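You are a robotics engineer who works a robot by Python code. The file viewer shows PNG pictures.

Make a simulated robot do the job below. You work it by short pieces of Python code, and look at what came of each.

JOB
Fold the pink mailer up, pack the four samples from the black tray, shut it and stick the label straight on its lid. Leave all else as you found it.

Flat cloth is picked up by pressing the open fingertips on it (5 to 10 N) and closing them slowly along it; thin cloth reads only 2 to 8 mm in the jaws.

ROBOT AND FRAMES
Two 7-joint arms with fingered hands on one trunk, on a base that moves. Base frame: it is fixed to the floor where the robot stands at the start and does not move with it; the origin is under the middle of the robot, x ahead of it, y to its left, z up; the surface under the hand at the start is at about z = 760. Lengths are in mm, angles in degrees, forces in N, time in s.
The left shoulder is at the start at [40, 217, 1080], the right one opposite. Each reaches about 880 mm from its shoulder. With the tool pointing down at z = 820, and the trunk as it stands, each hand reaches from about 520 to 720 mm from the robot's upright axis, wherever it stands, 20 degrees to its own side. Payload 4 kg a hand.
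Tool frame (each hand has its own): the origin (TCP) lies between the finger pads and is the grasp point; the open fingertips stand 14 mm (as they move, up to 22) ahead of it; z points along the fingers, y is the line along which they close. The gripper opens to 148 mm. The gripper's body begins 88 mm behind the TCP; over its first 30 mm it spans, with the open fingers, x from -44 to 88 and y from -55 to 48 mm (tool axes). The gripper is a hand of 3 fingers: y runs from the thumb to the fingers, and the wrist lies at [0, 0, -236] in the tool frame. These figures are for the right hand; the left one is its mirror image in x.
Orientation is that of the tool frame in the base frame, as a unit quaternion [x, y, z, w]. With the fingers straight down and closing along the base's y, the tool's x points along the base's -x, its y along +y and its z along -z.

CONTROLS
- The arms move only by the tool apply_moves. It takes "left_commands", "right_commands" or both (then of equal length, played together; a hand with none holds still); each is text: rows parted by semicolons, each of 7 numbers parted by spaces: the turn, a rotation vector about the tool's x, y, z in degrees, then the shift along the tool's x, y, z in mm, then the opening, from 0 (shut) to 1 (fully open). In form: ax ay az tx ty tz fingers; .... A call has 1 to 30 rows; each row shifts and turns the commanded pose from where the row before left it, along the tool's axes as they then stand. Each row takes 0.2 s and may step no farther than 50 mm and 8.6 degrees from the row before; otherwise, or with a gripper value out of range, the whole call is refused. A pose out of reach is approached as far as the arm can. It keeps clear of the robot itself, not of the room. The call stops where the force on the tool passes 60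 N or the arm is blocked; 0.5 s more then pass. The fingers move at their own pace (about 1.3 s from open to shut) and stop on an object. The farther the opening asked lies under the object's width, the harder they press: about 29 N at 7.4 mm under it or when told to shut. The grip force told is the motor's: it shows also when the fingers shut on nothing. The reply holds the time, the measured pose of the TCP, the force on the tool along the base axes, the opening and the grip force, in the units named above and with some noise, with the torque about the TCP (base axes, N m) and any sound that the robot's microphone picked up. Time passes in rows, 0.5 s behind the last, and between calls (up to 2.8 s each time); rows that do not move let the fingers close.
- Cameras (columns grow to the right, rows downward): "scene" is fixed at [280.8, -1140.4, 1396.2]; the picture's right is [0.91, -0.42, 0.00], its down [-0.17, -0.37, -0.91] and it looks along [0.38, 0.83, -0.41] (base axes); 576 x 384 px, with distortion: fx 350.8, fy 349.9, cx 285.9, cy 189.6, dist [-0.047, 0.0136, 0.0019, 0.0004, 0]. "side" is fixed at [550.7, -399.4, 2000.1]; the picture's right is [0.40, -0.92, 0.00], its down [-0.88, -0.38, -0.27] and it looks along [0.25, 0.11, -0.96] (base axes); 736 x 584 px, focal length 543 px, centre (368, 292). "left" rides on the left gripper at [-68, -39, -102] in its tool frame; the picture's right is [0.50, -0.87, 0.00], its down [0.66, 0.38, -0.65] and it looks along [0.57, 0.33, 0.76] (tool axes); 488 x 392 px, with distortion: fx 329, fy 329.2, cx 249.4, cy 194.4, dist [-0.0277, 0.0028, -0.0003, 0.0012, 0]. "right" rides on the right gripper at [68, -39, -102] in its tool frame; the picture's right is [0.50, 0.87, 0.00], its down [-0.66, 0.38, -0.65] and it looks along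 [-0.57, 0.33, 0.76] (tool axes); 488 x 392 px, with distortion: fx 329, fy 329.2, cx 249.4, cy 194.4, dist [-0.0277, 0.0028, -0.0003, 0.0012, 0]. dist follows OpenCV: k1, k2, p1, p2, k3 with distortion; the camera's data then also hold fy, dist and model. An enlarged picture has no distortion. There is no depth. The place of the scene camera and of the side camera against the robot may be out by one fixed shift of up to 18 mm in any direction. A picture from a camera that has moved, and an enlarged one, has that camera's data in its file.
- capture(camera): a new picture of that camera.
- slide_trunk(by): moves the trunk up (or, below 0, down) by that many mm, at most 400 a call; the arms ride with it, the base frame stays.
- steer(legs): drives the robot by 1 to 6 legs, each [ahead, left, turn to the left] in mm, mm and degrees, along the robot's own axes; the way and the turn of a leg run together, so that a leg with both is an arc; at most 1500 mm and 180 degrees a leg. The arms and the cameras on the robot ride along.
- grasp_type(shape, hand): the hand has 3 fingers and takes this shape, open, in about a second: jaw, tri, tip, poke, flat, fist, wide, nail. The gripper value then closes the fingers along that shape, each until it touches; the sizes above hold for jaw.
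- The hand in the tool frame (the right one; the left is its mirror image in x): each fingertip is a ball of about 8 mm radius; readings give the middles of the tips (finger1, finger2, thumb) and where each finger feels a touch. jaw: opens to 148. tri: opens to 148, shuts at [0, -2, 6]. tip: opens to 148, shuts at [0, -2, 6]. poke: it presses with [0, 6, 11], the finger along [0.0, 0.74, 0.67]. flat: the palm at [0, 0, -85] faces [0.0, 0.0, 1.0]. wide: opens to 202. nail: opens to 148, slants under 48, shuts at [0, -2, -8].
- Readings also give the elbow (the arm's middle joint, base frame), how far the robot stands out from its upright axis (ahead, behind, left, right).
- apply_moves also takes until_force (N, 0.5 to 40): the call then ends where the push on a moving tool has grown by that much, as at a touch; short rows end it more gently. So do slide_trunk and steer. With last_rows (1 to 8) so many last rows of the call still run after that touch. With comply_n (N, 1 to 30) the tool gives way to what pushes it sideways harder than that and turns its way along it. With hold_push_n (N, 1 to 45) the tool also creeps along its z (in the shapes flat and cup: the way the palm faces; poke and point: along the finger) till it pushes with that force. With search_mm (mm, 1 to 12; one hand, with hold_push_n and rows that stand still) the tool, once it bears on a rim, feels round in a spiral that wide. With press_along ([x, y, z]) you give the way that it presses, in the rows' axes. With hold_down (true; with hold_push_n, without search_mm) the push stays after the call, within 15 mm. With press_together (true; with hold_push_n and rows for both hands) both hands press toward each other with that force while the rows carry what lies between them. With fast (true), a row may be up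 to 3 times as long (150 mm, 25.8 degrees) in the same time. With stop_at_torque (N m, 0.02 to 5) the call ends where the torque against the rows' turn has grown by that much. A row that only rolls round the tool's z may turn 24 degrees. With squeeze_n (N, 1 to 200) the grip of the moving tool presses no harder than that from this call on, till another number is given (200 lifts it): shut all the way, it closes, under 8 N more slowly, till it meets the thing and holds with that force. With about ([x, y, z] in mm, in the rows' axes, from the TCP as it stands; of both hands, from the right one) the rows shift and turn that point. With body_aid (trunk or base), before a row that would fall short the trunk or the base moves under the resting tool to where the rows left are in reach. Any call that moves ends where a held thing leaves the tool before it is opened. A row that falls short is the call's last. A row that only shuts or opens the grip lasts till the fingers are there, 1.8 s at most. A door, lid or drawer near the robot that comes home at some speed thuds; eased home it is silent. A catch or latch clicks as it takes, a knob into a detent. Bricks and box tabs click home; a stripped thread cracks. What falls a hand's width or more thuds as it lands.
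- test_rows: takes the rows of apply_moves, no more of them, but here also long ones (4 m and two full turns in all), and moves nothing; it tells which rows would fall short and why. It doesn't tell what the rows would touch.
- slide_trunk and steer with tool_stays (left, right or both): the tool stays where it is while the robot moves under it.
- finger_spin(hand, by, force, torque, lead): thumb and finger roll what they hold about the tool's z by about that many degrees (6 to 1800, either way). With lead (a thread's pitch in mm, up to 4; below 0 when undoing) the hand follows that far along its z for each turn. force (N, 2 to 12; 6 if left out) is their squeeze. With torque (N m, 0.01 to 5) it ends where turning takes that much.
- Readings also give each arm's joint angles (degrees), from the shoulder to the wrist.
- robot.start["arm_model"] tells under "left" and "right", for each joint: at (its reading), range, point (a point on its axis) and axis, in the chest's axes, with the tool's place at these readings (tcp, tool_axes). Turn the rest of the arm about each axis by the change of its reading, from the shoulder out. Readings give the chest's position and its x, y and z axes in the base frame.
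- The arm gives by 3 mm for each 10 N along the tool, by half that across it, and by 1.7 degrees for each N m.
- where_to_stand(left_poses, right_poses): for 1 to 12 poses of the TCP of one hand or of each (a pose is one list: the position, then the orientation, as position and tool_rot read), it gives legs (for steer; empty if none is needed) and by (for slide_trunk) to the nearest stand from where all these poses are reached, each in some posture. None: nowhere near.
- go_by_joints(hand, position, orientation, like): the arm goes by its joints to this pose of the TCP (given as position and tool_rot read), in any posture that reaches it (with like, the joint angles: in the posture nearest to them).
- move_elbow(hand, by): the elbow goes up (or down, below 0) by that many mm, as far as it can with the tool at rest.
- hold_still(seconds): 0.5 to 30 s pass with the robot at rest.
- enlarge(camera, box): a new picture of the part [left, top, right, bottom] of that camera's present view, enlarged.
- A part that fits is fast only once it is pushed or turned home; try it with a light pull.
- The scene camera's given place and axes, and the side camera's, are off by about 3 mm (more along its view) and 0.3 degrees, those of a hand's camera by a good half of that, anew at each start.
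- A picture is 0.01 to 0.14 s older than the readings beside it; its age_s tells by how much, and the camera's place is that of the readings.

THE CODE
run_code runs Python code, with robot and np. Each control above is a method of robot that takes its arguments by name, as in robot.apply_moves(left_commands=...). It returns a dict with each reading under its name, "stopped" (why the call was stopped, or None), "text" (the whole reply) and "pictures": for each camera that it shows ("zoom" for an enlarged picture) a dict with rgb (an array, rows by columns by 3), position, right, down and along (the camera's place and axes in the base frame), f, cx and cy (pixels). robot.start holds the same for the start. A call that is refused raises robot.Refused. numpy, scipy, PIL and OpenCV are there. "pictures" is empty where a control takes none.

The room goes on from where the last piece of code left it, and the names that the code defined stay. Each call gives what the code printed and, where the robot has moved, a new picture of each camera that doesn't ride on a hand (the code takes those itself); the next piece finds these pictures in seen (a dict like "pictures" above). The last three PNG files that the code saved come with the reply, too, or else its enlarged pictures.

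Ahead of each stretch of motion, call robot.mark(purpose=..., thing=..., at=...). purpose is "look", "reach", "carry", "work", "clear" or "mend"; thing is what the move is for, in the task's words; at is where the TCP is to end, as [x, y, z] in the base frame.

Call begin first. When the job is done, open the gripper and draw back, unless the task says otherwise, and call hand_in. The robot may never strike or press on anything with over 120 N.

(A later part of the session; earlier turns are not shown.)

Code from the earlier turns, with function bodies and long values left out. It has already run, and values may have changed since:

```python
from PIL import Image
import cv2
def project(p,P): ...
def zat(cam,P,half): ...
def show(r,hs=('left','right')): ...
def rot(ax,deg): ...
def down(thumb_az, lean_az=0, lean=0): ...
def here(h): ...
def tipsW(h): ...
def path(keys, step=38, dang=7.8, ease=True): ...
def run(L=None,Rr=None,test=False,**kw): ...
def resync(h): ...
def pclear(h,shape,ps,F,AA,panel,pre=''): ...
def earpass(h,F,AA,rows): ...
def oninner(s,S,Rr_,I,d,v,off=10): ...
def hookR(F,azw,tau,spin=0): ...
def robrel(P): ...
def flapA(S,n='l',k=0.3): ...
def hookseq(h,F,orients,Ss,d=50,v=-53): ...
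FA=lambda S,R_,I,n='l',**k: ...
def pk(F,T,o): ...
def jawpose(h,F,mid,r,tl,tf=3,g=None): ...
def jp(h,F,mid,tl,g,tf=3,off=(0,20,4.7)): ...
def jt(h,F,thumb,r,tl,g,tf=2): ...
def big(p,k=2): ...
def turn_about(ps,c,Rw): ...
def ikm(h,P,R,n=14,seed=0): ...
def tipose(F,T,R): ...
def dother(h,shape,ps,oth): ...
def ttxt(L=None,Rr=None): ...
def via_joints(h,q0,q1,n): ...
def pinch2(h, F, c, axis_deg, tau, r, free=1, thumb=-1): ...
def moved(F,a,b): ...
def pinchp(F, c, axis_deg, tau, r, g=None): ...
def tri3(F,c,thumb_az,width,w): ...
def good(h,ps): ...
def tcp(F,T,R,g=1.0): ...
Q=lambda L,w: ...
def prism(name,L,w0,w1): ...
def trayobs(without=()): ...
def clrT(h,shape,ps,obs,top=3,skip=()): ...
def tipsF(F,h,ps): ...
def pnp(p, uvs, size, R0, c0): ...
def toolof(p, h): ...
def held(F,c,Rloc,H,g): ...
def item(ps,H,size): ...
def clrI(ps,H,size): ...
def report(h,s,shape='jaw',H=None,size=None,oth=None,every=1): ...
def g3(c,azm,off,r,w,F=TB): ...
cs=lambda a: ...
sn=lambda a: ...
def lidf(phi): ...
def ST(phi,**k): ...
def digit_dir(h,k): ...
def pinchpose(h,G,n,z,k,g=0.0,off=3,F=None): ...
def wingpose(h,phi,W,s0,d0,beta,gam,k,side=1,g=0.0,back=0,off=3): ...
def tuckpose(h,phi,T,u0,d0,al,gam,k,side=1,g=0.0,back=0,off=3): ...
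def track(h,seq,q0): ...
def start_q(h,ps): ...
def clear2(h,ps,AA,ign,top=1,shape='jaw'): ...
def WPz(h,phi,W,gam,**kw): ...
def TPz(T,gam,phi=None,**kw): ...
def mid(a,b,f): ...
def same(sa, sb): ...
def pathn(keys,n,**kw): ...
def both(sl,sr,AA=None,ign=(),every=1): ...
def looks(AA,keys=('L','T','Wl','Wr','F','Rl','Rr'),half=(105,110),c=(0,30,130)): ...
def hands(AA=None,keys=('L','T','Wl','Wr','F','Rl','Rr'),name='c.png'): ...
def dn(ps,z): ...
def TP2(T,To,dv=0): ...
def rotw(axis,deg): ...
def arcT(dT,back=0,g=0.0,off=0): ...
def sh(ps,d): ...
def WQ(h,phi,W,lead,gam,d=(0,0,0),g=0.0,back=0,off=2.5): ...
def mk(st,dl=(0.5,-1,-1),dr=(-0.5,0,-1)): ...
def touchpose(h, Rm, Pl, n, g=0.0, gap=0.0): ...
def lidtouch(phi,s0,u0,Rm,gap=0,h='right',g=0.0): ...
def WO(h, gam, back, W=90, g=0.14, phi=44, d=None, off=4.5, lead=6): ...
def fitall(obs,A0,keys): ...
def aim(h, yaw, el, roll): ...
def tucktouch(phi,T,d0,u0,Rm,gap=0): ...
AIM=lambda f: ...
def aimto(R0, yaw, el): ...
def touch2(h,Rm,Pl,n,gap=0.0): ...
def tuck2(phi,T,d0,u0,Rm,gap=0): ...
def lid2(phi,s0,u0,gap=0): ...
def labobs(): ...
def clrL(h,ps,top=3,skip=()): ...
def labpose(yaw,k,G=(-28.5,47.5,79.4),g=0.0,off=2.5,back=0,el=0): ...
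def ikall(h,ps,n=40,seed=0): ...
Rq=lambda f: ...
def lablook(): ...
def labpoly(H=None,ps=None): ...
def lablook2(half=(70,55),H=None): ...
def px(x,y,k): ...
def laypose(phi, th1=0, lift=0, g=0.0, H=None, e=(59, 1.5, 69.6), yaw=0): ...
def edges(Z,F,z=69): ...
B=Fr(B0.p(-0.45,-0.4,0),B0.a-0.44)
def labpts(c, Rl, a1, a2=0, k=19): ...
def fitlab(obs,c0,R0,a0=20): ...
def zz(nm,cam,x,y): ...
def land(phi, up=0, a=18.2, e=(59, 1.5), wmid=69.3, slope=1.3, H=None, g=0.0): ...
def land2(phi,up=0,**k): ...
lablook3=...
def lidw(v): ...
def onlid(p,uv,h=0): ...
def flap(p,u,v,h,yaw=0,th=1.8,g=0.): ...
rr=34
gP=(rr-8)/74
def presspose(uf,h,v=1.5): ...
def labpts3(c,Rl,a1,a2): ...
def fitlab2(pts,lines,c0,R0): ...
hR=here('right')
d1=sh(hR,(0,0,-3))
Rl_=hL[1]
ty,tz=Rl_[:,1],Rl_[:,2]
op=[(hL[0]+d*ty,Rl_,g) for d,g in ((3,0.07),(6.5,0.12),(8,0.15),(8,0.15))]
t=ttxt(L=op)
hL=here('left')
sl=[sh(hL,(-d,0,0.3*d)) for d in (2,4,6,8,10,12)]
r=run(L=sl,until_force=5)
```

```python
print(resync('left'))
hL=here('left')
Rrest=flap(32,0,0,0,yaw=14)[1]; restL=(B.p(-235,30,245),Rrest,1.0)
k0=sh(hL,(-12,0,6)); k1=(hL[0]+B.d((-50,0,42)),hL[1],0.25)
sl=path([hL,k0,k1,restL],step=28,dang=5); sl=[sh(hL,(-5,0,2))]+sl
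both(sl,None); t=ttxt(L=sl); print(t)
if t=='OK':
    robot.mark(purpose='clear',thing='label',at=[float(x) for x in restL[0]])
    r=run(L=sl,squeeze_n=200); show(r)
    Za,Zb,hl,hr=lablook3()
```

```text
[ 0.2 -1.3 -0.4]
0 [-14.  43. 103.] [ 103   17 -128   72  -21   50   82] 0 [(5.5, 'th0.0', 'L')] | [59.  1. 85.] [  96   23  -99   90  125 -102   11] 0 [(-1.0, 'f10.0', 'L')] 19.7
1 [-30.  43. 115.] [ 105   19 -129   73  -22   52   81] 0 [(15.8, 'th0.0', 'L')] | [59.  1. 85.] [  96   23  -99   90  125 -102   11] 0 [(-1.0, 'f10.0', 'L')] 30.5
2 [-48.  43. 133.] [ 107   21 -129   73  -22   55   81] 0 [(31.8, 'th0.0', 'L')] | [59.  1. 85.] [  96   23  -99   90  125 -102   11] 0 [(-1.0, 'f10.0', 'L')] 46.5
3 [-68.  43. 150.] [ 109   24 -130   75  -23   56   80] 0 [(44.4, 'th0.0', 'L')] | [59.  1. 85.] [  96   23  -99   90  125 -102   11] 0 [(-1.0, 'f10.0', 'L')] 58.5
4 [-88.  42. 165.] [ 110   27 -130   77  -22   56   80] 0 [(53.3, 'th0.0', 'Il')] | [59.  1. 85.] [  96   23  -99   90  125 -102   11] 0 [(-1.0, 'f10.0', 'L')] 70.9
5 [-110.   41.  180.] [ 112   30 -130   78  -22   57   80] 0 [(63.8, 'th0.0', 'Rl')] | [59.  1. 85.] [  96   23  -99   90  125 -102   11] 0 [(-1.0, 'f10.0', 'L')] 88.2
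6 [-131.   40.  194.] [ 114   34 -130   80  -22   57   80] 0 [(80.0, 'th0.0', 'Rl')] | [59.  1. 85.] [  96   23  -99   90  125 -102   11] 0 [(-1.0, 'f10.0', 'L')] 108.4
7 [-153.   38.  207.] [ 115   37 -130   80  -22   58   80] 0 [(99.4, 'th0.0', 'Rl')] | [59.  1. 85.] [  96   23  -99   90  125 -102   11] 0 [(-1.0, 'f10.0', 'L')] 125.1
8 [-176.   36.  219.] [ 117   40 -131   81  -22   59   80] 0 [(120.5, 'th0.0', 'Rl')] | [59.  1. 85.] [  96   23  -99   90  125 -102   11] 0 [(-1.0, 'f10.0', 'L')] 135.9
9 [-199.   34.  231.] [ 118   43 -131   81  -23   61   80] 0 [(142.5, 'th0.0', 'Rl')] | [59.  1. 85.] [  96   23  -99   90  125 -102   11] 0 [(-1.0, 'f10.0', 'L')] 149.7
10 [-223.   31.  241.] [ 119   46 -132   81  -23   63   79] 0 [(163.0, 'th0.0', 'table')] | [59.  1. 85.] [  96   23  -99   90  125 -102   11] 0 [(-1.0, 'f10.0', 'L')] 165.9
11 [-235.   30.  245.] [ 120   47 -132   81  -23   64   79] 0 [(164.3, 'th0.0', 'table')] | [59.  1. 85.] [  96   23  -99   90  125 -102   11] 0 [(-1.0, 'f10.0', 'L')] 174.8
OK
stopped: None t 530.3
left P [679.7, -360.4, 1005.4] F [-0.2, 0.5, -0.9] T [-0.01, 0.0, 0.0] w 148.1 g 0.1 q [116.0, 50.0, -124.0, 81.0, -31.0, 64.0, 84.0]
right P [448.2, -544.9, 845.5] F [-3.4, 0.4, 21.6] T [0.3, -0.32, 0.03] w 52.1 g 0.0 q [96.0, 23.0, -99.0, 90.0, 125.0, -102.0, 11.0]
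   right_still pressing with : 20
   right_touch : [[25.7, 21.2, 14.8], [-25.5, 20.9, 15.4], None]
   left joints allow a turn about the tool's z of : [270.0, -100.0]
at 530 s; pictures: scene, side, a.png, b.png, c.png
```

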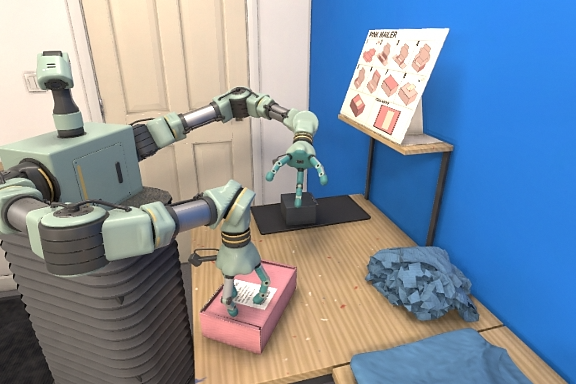

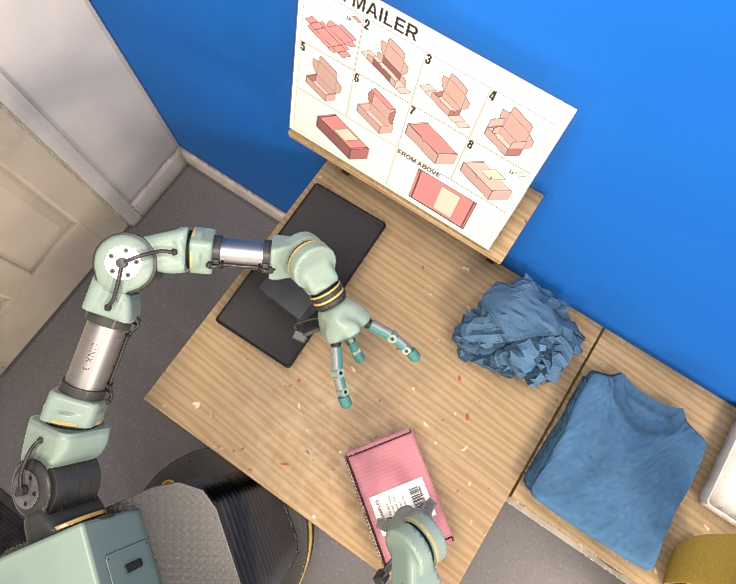

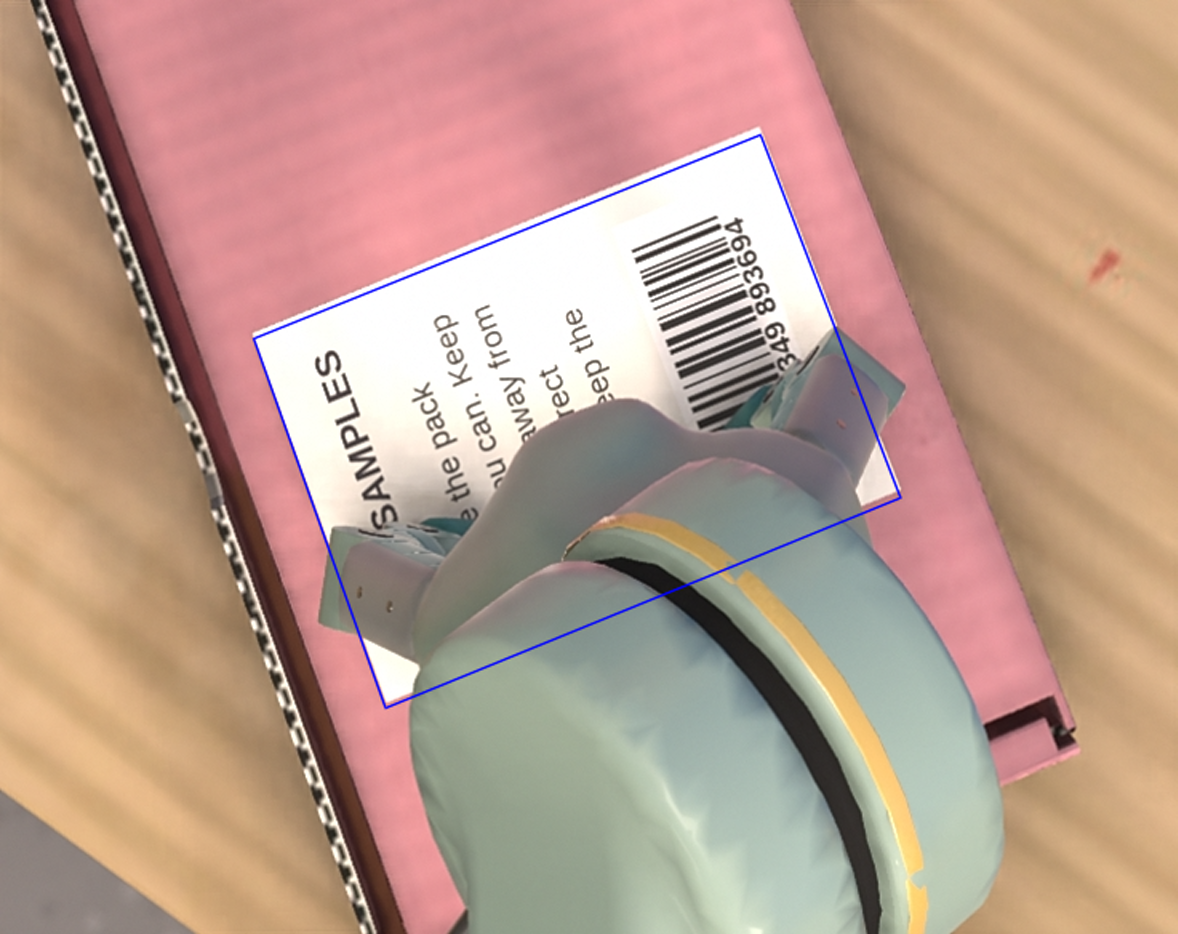

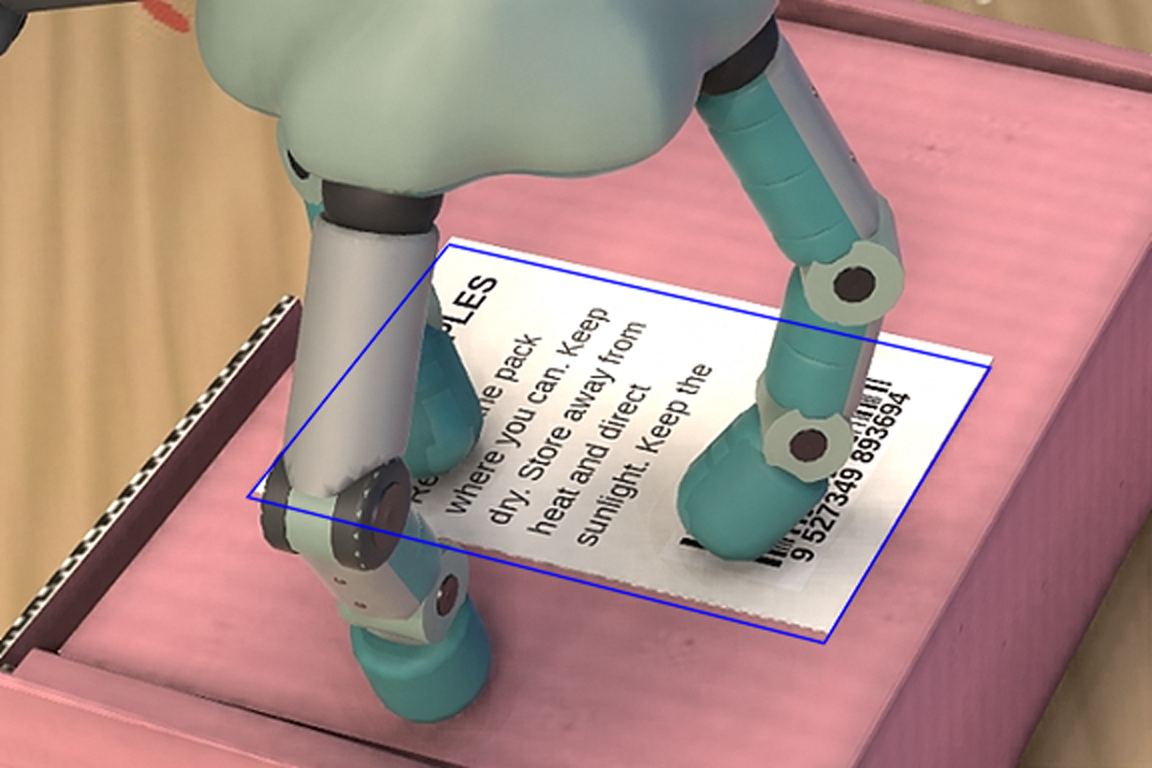

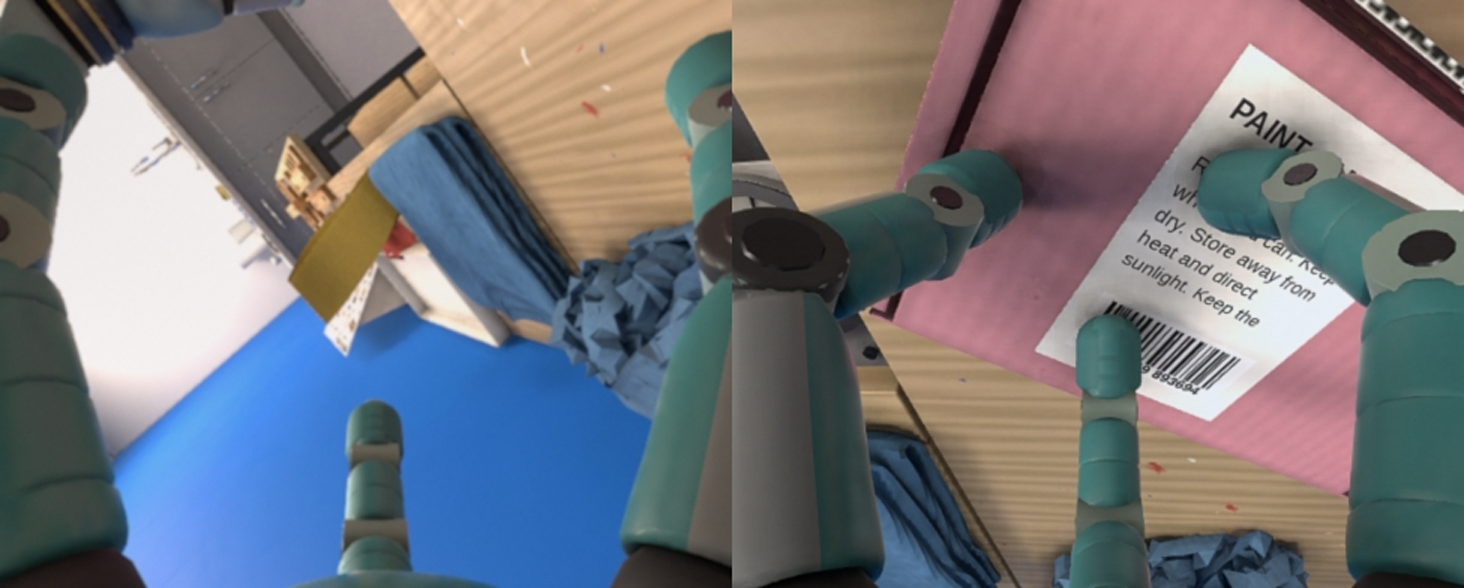

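```python
def pressat(uf,lean,F,v=1.5,n=6):
    R_=B.R(rot('v',lean)@down(0,-90,1.8)); low=abs(lean)*np.pi/180*(rr if lean>0 else rr/2)
    tgt_=(B.p(uf+rr/2,v,lidw(v)+14+3.5+low+1.5),R_,gP)
    d=resync('right'); h0=here('right'); w0=B.inv(h0[0])[2]; w1=B.inv(tgt_[0])[2]
    a=sh(h0,(-1,0,w1+2-w0)); m=mid(a,tgt_,0.55); m=sh(m,(0,0,3)); b=sh(tgt_,(1,0,2))
    s=[a,m,b,tgt_]
    robot.mark(purpose='work',thing='label',at=[float(x) for x in tgt_[0]-np.array([0,0,4.])])
    r=run(Rr=s); assert not r['stopped'],r['stopped']
    t0=[B.inv(t).round(1).tolist() for t in tipsW('right')]; f0=r['right_ft_force']
    r=run(Rr=[sh(here('right'),(0,0,-1.5))]*n,hold_push_n=F)
    print('resync',d,'before',t0,f0,'\n  pressed',[B.inv(t).round(1).tolist() for t in tipsW('right')],r['right_ft_force'],r.get('right_mean force'),r.get('right_touch'),r['stopped'],r.get('heard'))
    return r
r=pressat(20,-3,20,v=1.5)
Za,Zb,hl,hr=lablook3()
```

```text
resync [-1.6 -2.8 -9.4] before [[20.6, -28.9, 80.6], [20.8, 31.0, 80.9], [71.6, 0.1, 84.8]] [-0.6, 0.1, 0.1] 
  pressed [[21.0, -28.7, 77.1], [20.9, 30.2, 78.5], [70.7, 0.8, 80.6]] [-1.7, 1.8, 21.5] [-0.86, 0.76, 18.41] [[27.0, 20.1, 14.8], [-26.6, 20.3, 14.6], None] None None
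at 534 s; pictures: scene, side, a.png, b.png, c.png
```

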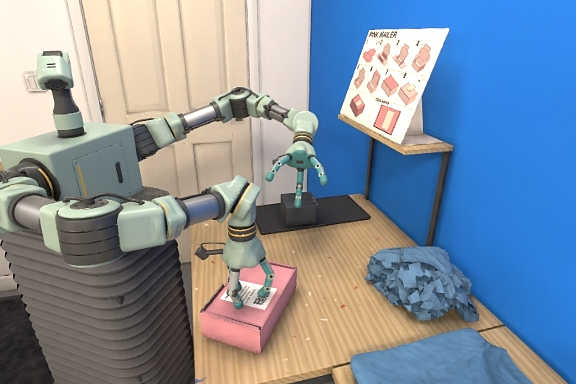

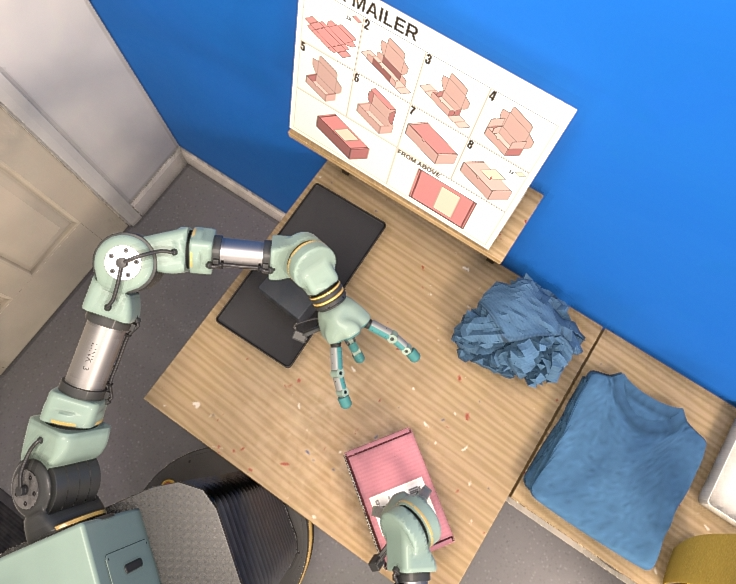

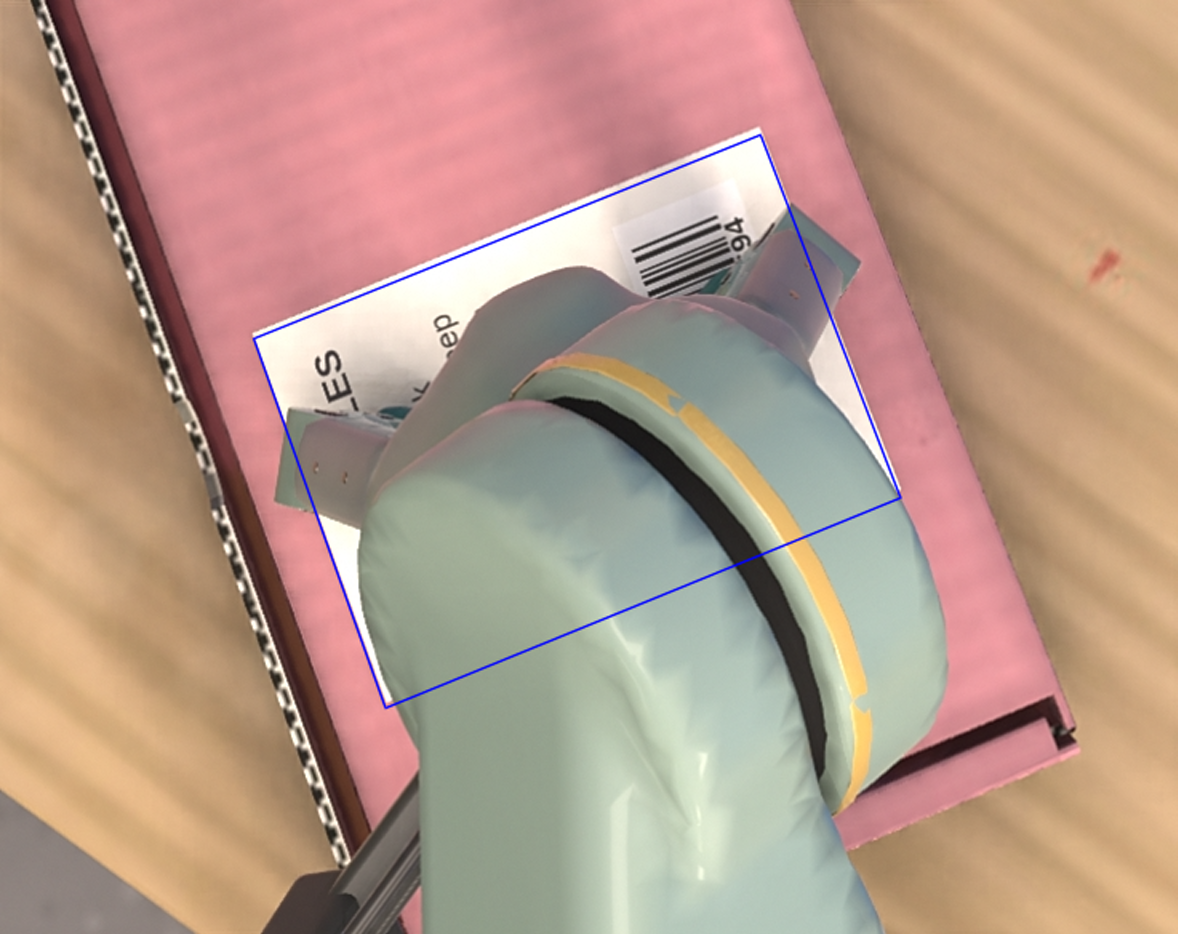

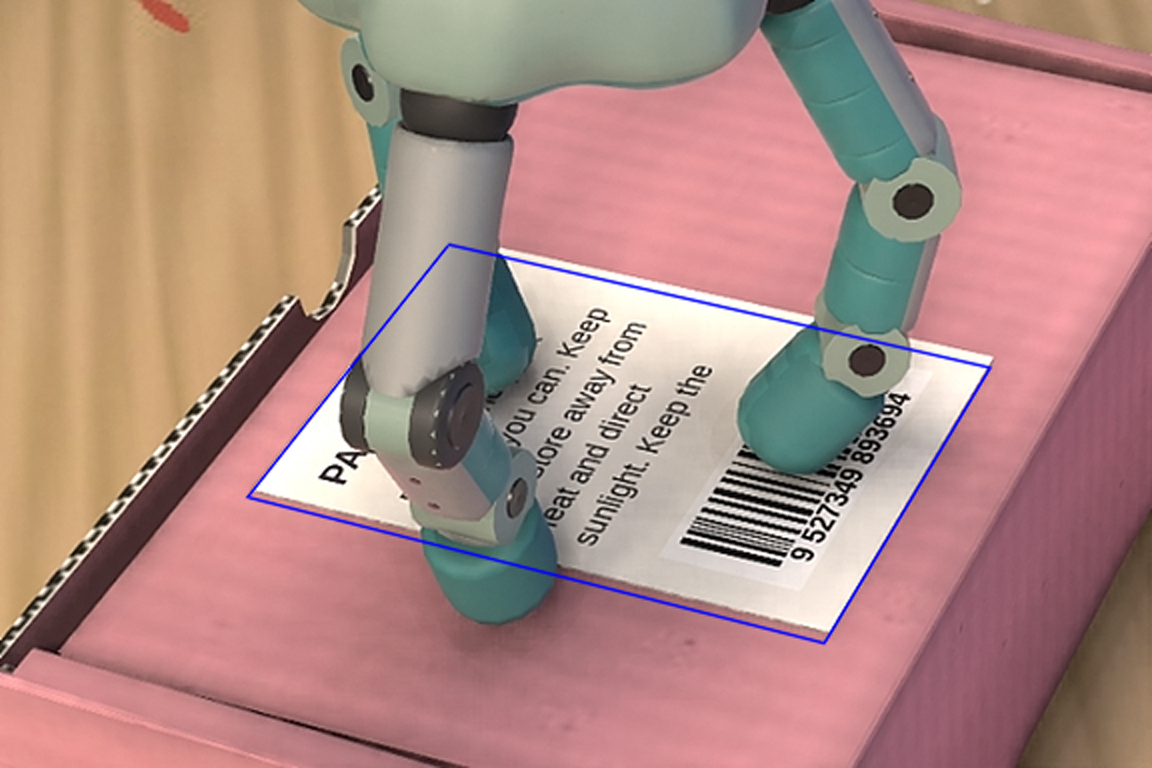

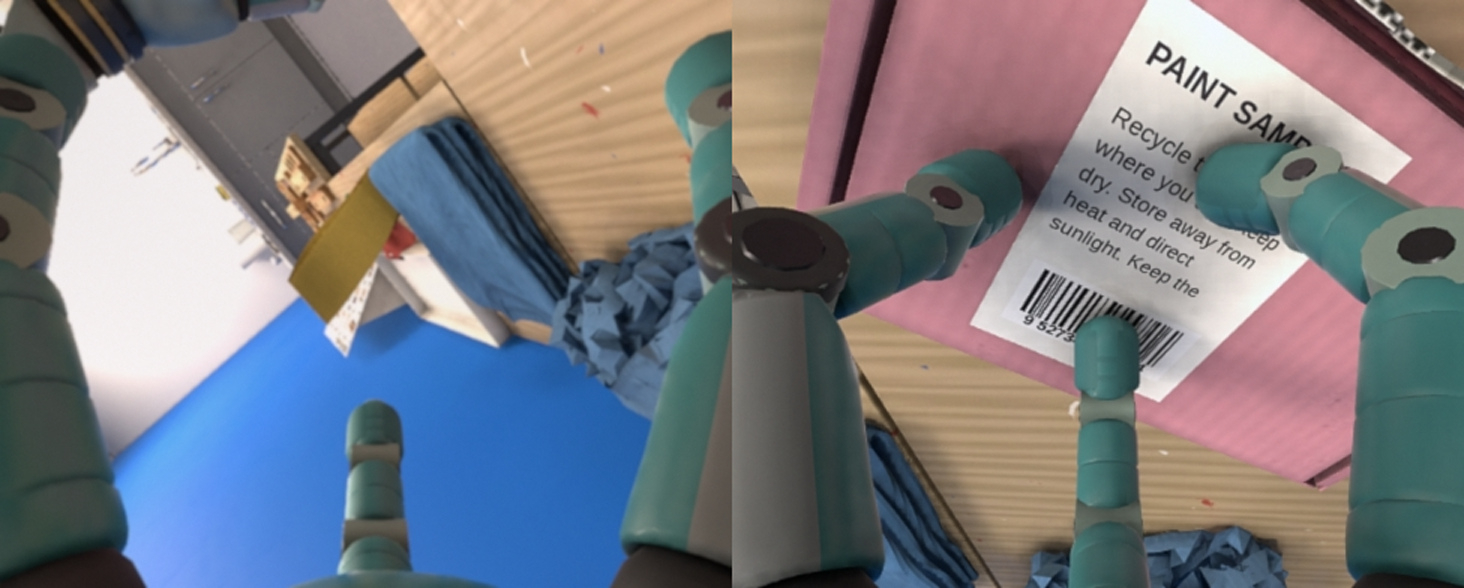

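```python
r=pressat(-5.5,0,26,v=2)
r=pressat(-31,3,13,v=2)
r=pressat(-56,3,13,v=2)
Za,Zb,hl,hr=lablook3()
```

```text
resync [ -0.8  -1.2 -10.1] before [[-5.2, -27.4, 80.4], [-6.3, 30.2, 81.3], [44.7, 1.3, 82.5]] [-0.2, -0.3, -0.6] 
  pressed [[-1.6, -20.0, 77.0], [-2.0, 24.2, 78.7], [40.2, 2.3, 78.0]] [-3.6, 0.6, 24.0] [-2.6, -0.53, 19.21] [[17.9, 15.2, 11.5], [-18.1, 15.3, 12.1], [0.1, -31.9, 12.7]] None None
resync [ -0.9  -0.2 -11.9] before [[-31.7, -26.5, 84.0], [-32.3, 33.5, 85.5], [18.9, 3.3, 81.8]] [-0.2, 0.4, 0.2] 
  pressed [[-30.8, -25.1, 81.7], [-31.2, 32.9, 82.8], [20.5, 3.4, 79.8]] [-3.4, -0.4, 15.3] [-2.86, -0.55, 13.13] [None, None, [-1.4, -35.5, 15.1]] None None
resync [ 0.4  1.  -8.1] before [[-53.7, -27.3, 85.7], [-54.0, 30.7, 86.3], [-2.4, 1.1, 82.3]] [0.0, -0.9, -0.2] 
  pressed [[-56.8, -27.5, 80.1], [-56.9, 30.5, 80.8], [-6.7, 0.3, 77.9]] [-3.5, -0.4, 14.4] [-2.59, 0.08, 12.04] [None, None, [-1.6, -36.0, 14.6]] None None
at 544 s; pictures: scene, side, a.png, b.png, c.png
```

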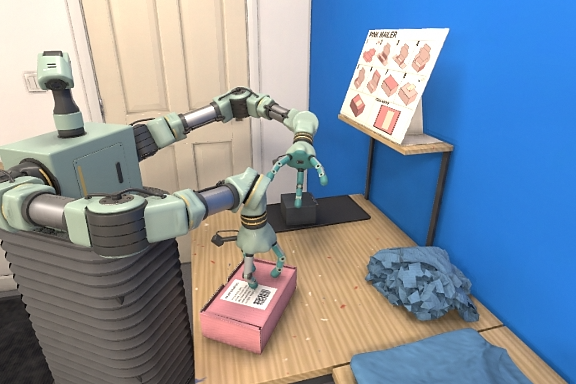

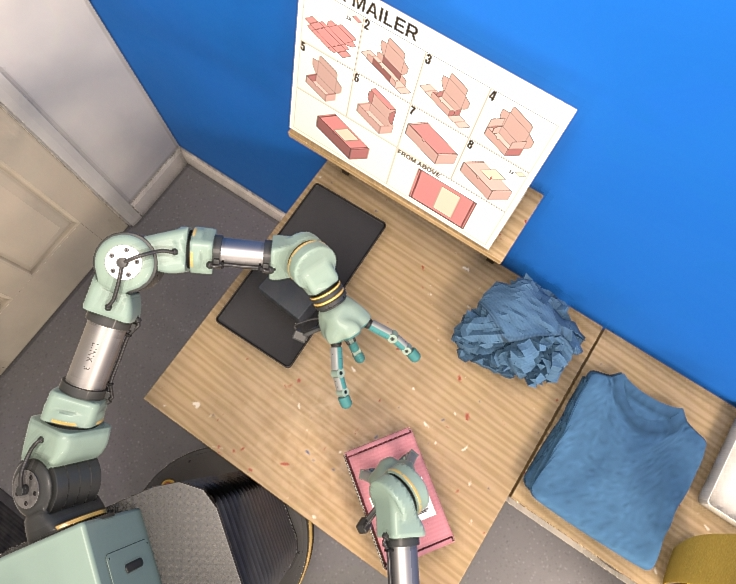

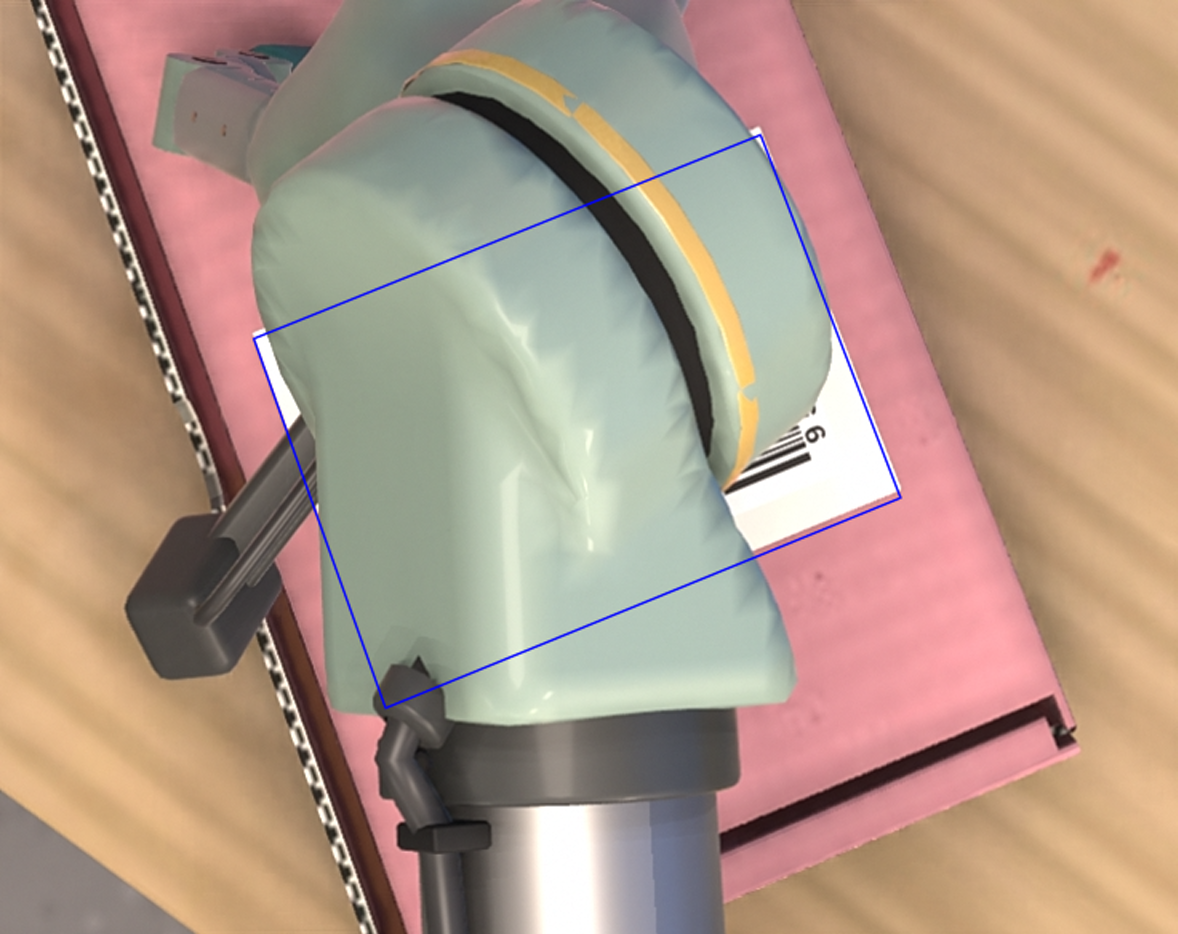

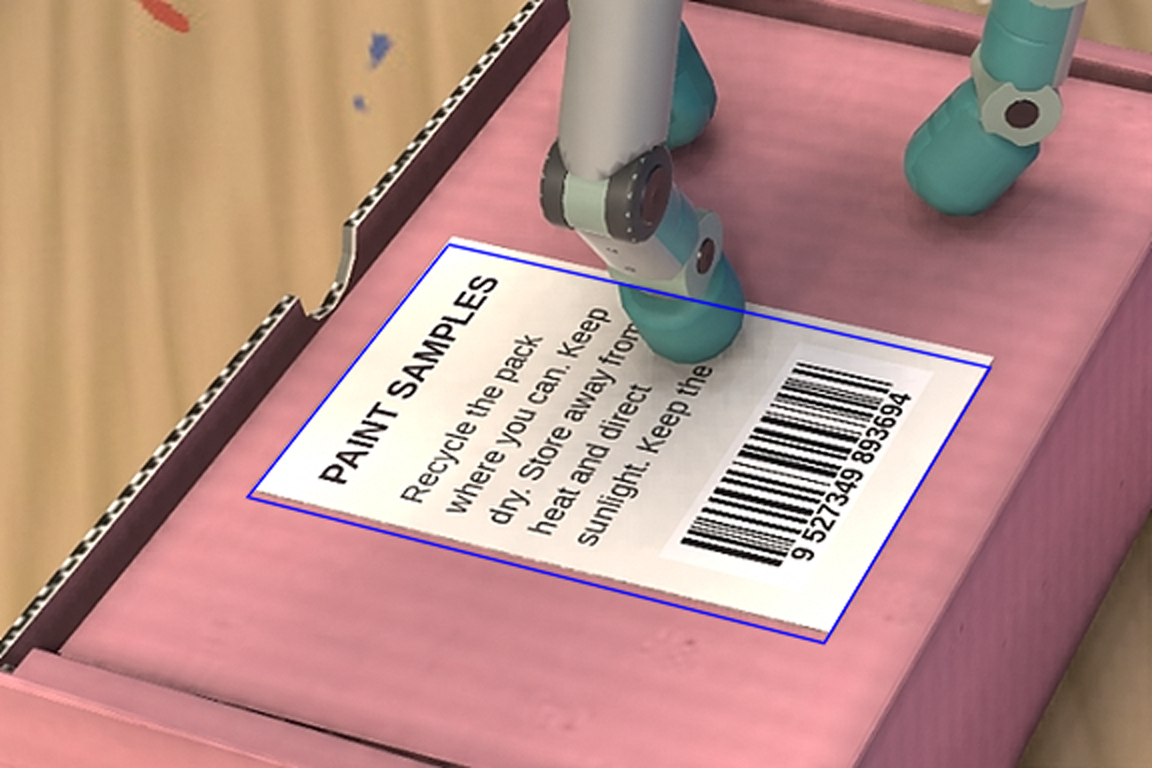

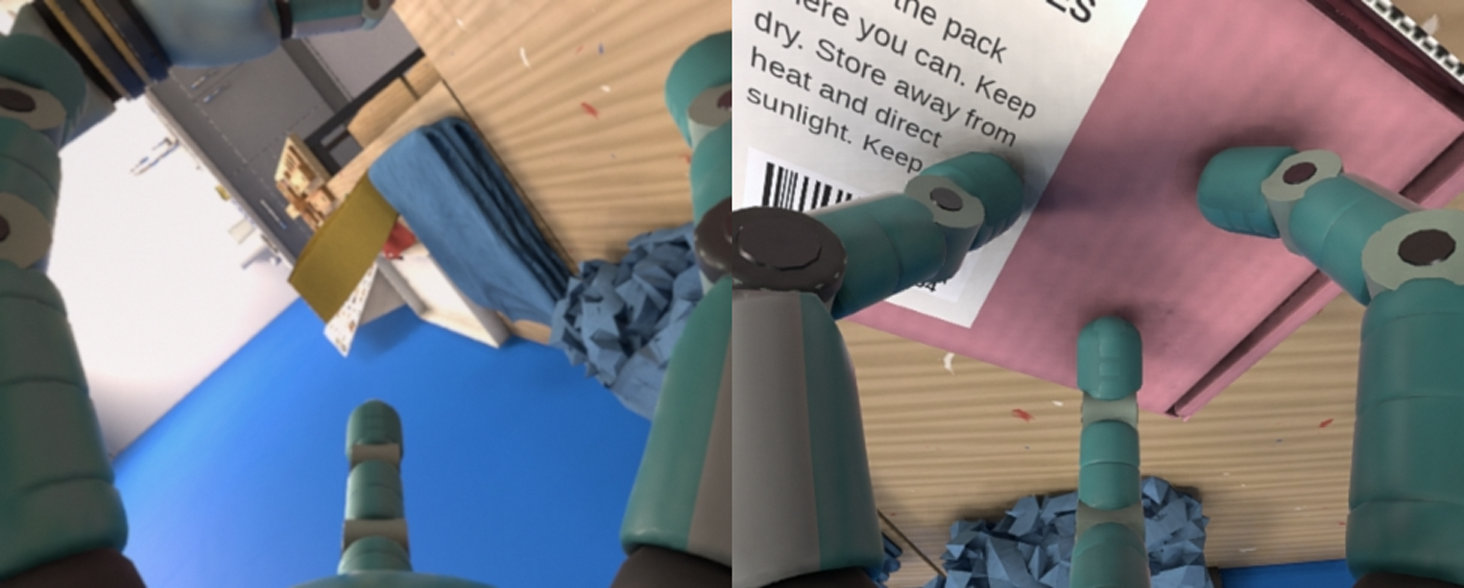

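```python
rr=44; gP=(rr-8)/74
def pressat2(uf,lean,F,v=1.5,n=6):
    R_=B.R(rot('v',lean)@down(0,-90,1.8)); low=abs(lean)*np.pi/180*(rr if lean>0 else rr/2)
    tgt_=(B.p(uf+rr/2,v,lidw(v)+14+3.5+low+1.5),R_,gP)
    d=resync('right'); h0=here('right'); w0=B.inv(h0[0])[2]; w1=B.inv(tgt_[0])[2]
    a=sh(h0,(1,0,w1+3-w0)); m1=sh(mid(a,tgt_,0.35),(0,0,4)); m2=sh(mid(a,tgt_,0.75),(0,0,4)); b=sh(tgt_,(-1,0,2))
    s=[a,(m1[0],m1[1],gP),(m2[0],m2[1],gP),b,tgt_]
    robot.mark(purpose='work',thing='label',at=[float(x) for x in tgt_[0]-np.array([0,0,4.])])
    r=run(Rr=s); assert not r['stopped'],r['stopped']
    t0=[B.inv(t).round(1).tolist() for t in tipsW('right')]; f0=r['right_ft_force']
    r=run(Rr=[sh(here('right'),(0,0,-1.5))]*n,hold_push_n=F)
    print('resync',d,'before',t0,f0,'\n  pressed',[B.inv(t).round(1).tolist() for t in tipsW('right')],r['right_ft_force'],r.get('right_mean force'),r.get('right_touch'),r['stopped'],r.get('heard'))
    return r
r=pressat2(-7,-3.5,20,v=1.5)
Za,Zb,hl,hr=lablook3()
```

```text
resync [ 0.4 -0.6 -6.3] before [[-7.3, -34.6, 79.5], [-7.9, 40.7, 82.6], [58.7, 3.7, 84.8]] [-0.3, -0.1, -0.4] 
  pressed [[-6.7, -36.7, 77.0], [-6.4, 40.0, 79.9], [58.3, 3.6, 79.4]] [-1.8, 1.2, 21.7] [-1.45, 0.39, 17.05] [[37.9, 25.1, 15.2], [-34.8, 25.5, 15.3], None] None None
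at 547 s; pictures: scene, side, a.png, b.png, c.png
```

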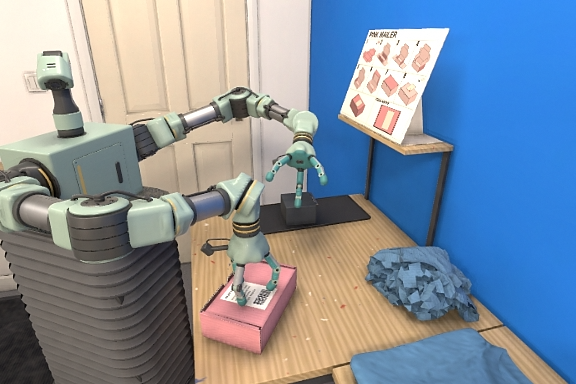

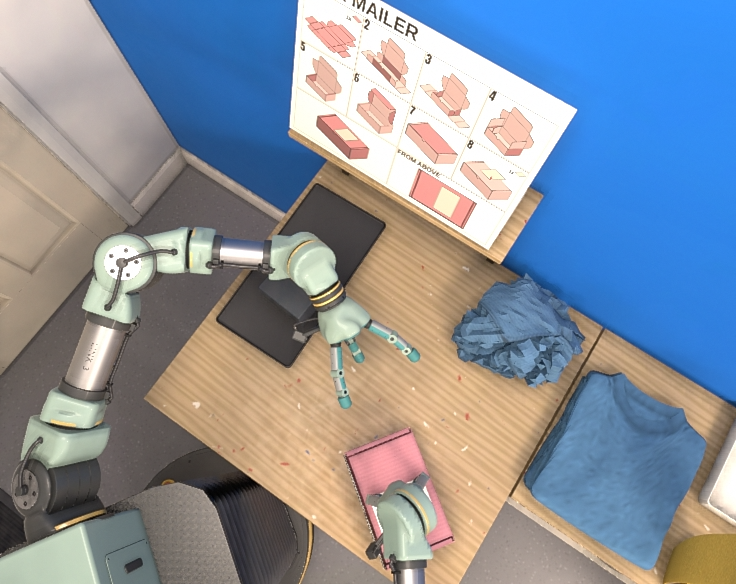

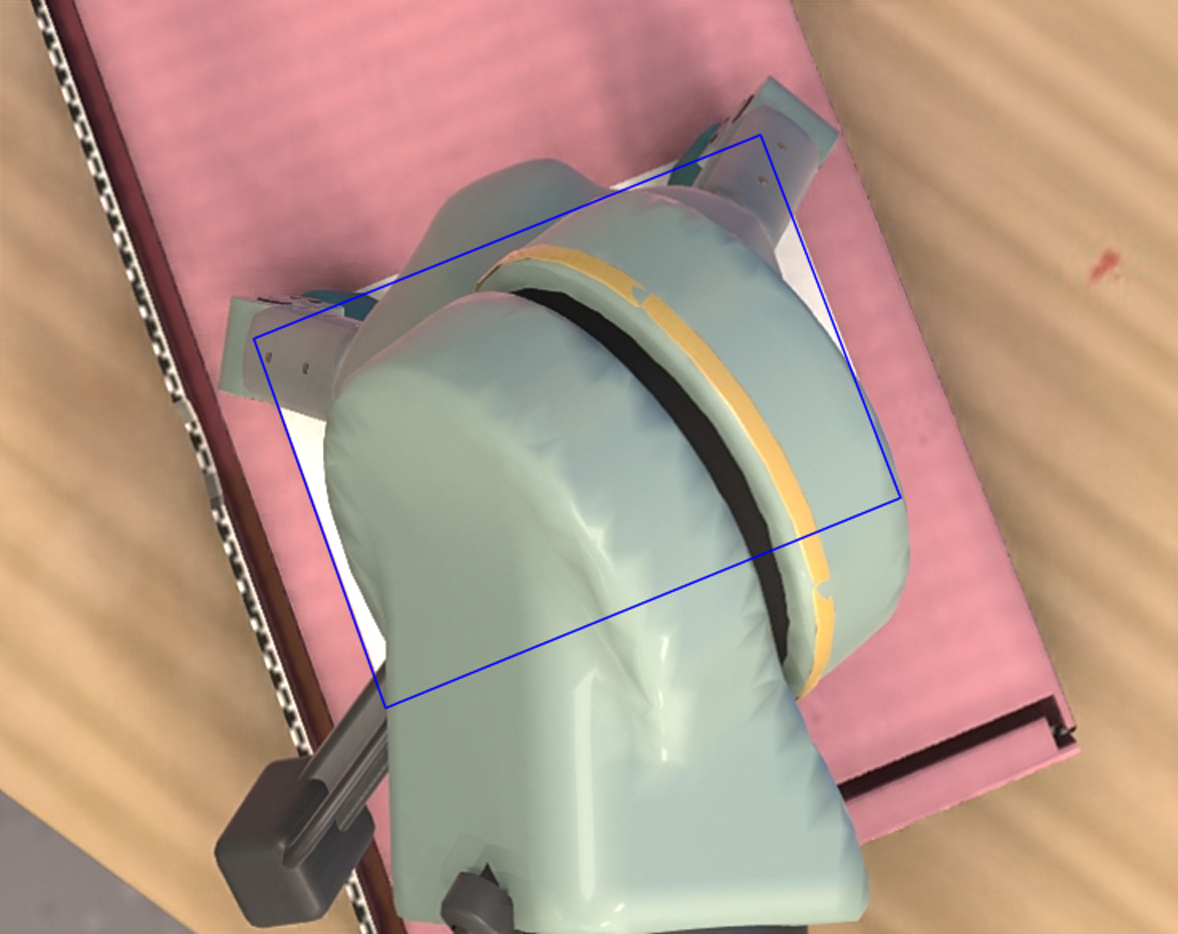

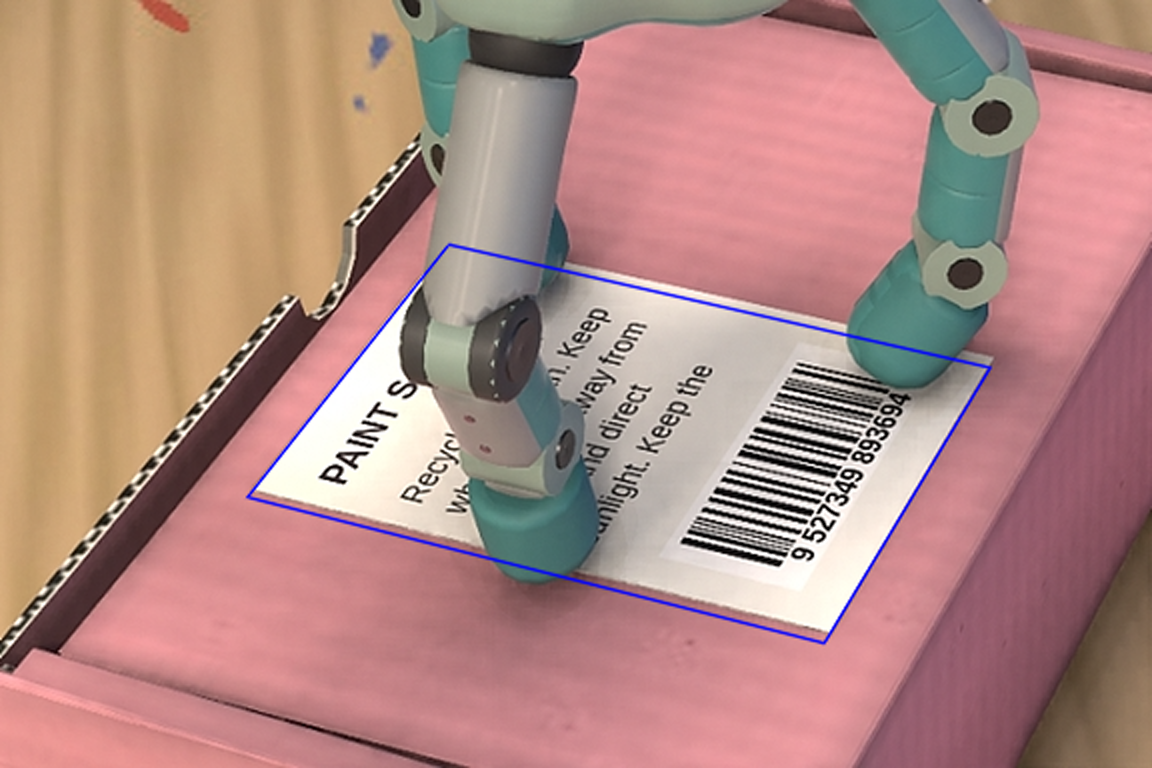

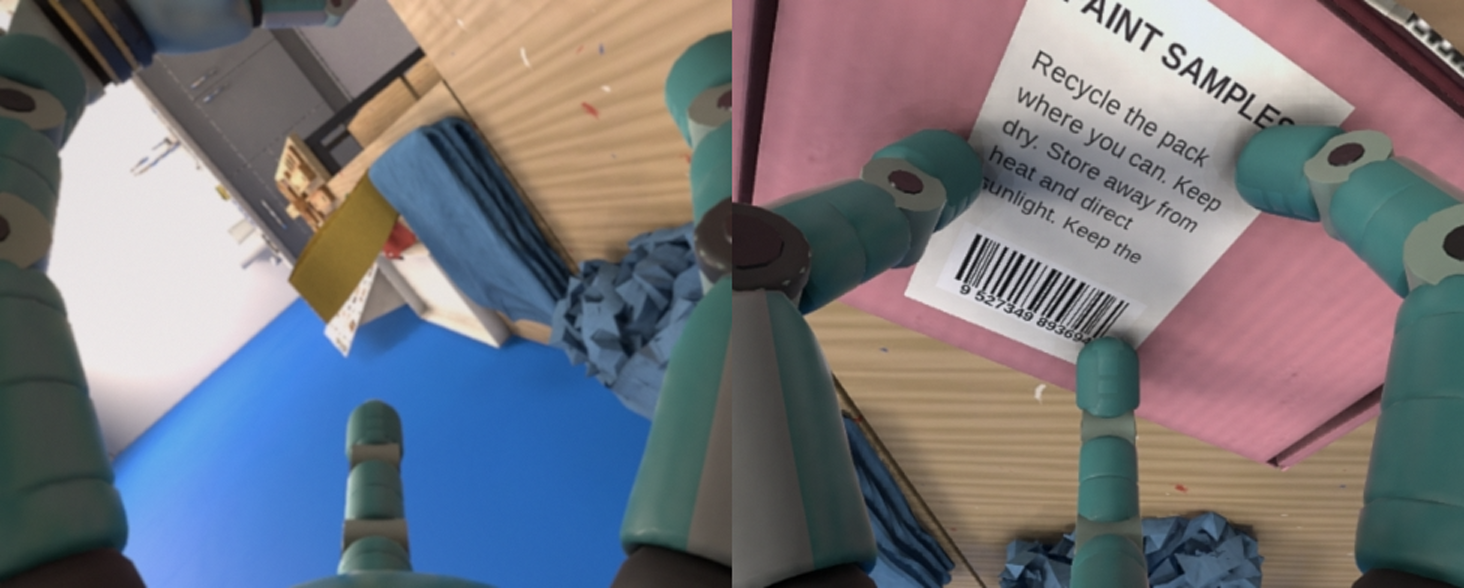

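```python
Zb0=zat('scene',B.p(30,0,75),44)
d=resync('right'); h0=here('right'); up_=sh(h0,(0,0,-d[2]-1.2)); print(d)
robot.mark(purpose='work',thing='label',at=[float(x) for x in sh(up_,(8,0,0))[0]])
r=run(Rr=[mid(h0,up_,0.6),up_]); print(r['right_ft_force'],r.get('right_touch'))
h1=here('right'); t0=tipsW('right')
r=run(Rr=[h1,h1]+[sh(h1,(x,0,0)) for x in (2.5,5,8)],hold_push_n=2); show(r,('right',)); print('tips moved',((tipsW('right')-t0)@B.M).round(1),'F',(B.M.T@r['right_ft_force']).round(1))
Zb1=zat('scene',B.p(30,0,75),44)
Image.fromarray(big(Zb0,2)).save('a.png'); Image.fromarray(big(Zb1,2)).save('b.png')
def shift(Z0,Z1,P,hw=22):
    uv=project(Z0,B.p(P))[0].round().astype(int); g=lambda Z:cv2.cvtColor(Z['rgb'],cv2.COLOR_RGB2GRAY).astype(np.float32)
    a=g(Z0)[uv[1]-hw:uv[1]+hw,uv[0]-hw:uv[0]+hw]; b=g(Z1)[max(uv[1]-hw-18,0):uv[1]+hw+18,max(uv[0]-hw-18,0):uv[0]+hw+18]
    m=cv2.matchTemplate(b,a,cv2.TM_CCOEFF_NORMED); y,x=np.unravel_index(m.argmax(),m.shape); dx=x-(uv[0]-hw-max(uv[0]-hw-18,0)); dy=y-(uv[1]-hw-max(uv[1]-hw-18,0))
    return (onlid(Z0,uv+np.array([dx,dy]))-onlid(Z0,uv))[:2].round(1),round(float(m.max()),2)
for nm,P_ in (('label NR',(58,-55,68)),('barcode',(47,34,71)),('box notch',(8,-74,70))): print(nm,shift(Zb0,Zb1,P_))
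```

```text
[ -0.7  -0.8 -10.4]
[-2.6, 1.4, 7.5] [[35.8, 26.9, 16.9], [-34.6, 25.7, 15.8], None]
stopped: None t 549.1
right P [476.2, -518.9, 847.5] F [1.2, 0.1, 1.8] T [-0.01, -0.02, 0.03] w 73.2 g 0.0 q [97.0, 17.0, -100.0, 86.0, 126.0, -102.0, 12.0]
   right_touch : [None, [-37.7, 27.3, 15.2], None]
   right joints allow a turn about the tool's z of : [190.0, -210.0]
tips moved [[ 7.6 -1.   1.1]
 [ 5.7  2.6  0.1]
 [ 6.3 -1.6  0.1]] F [-0.9  0.8  1.8]
label NR (array([0., 0.]), 1.0)
barcode (array([0., 0.]), 0.99)
box notch (array([0., 0.]), 1.0)
at 549 s; pictures: scene, side, a.png, b.png
```

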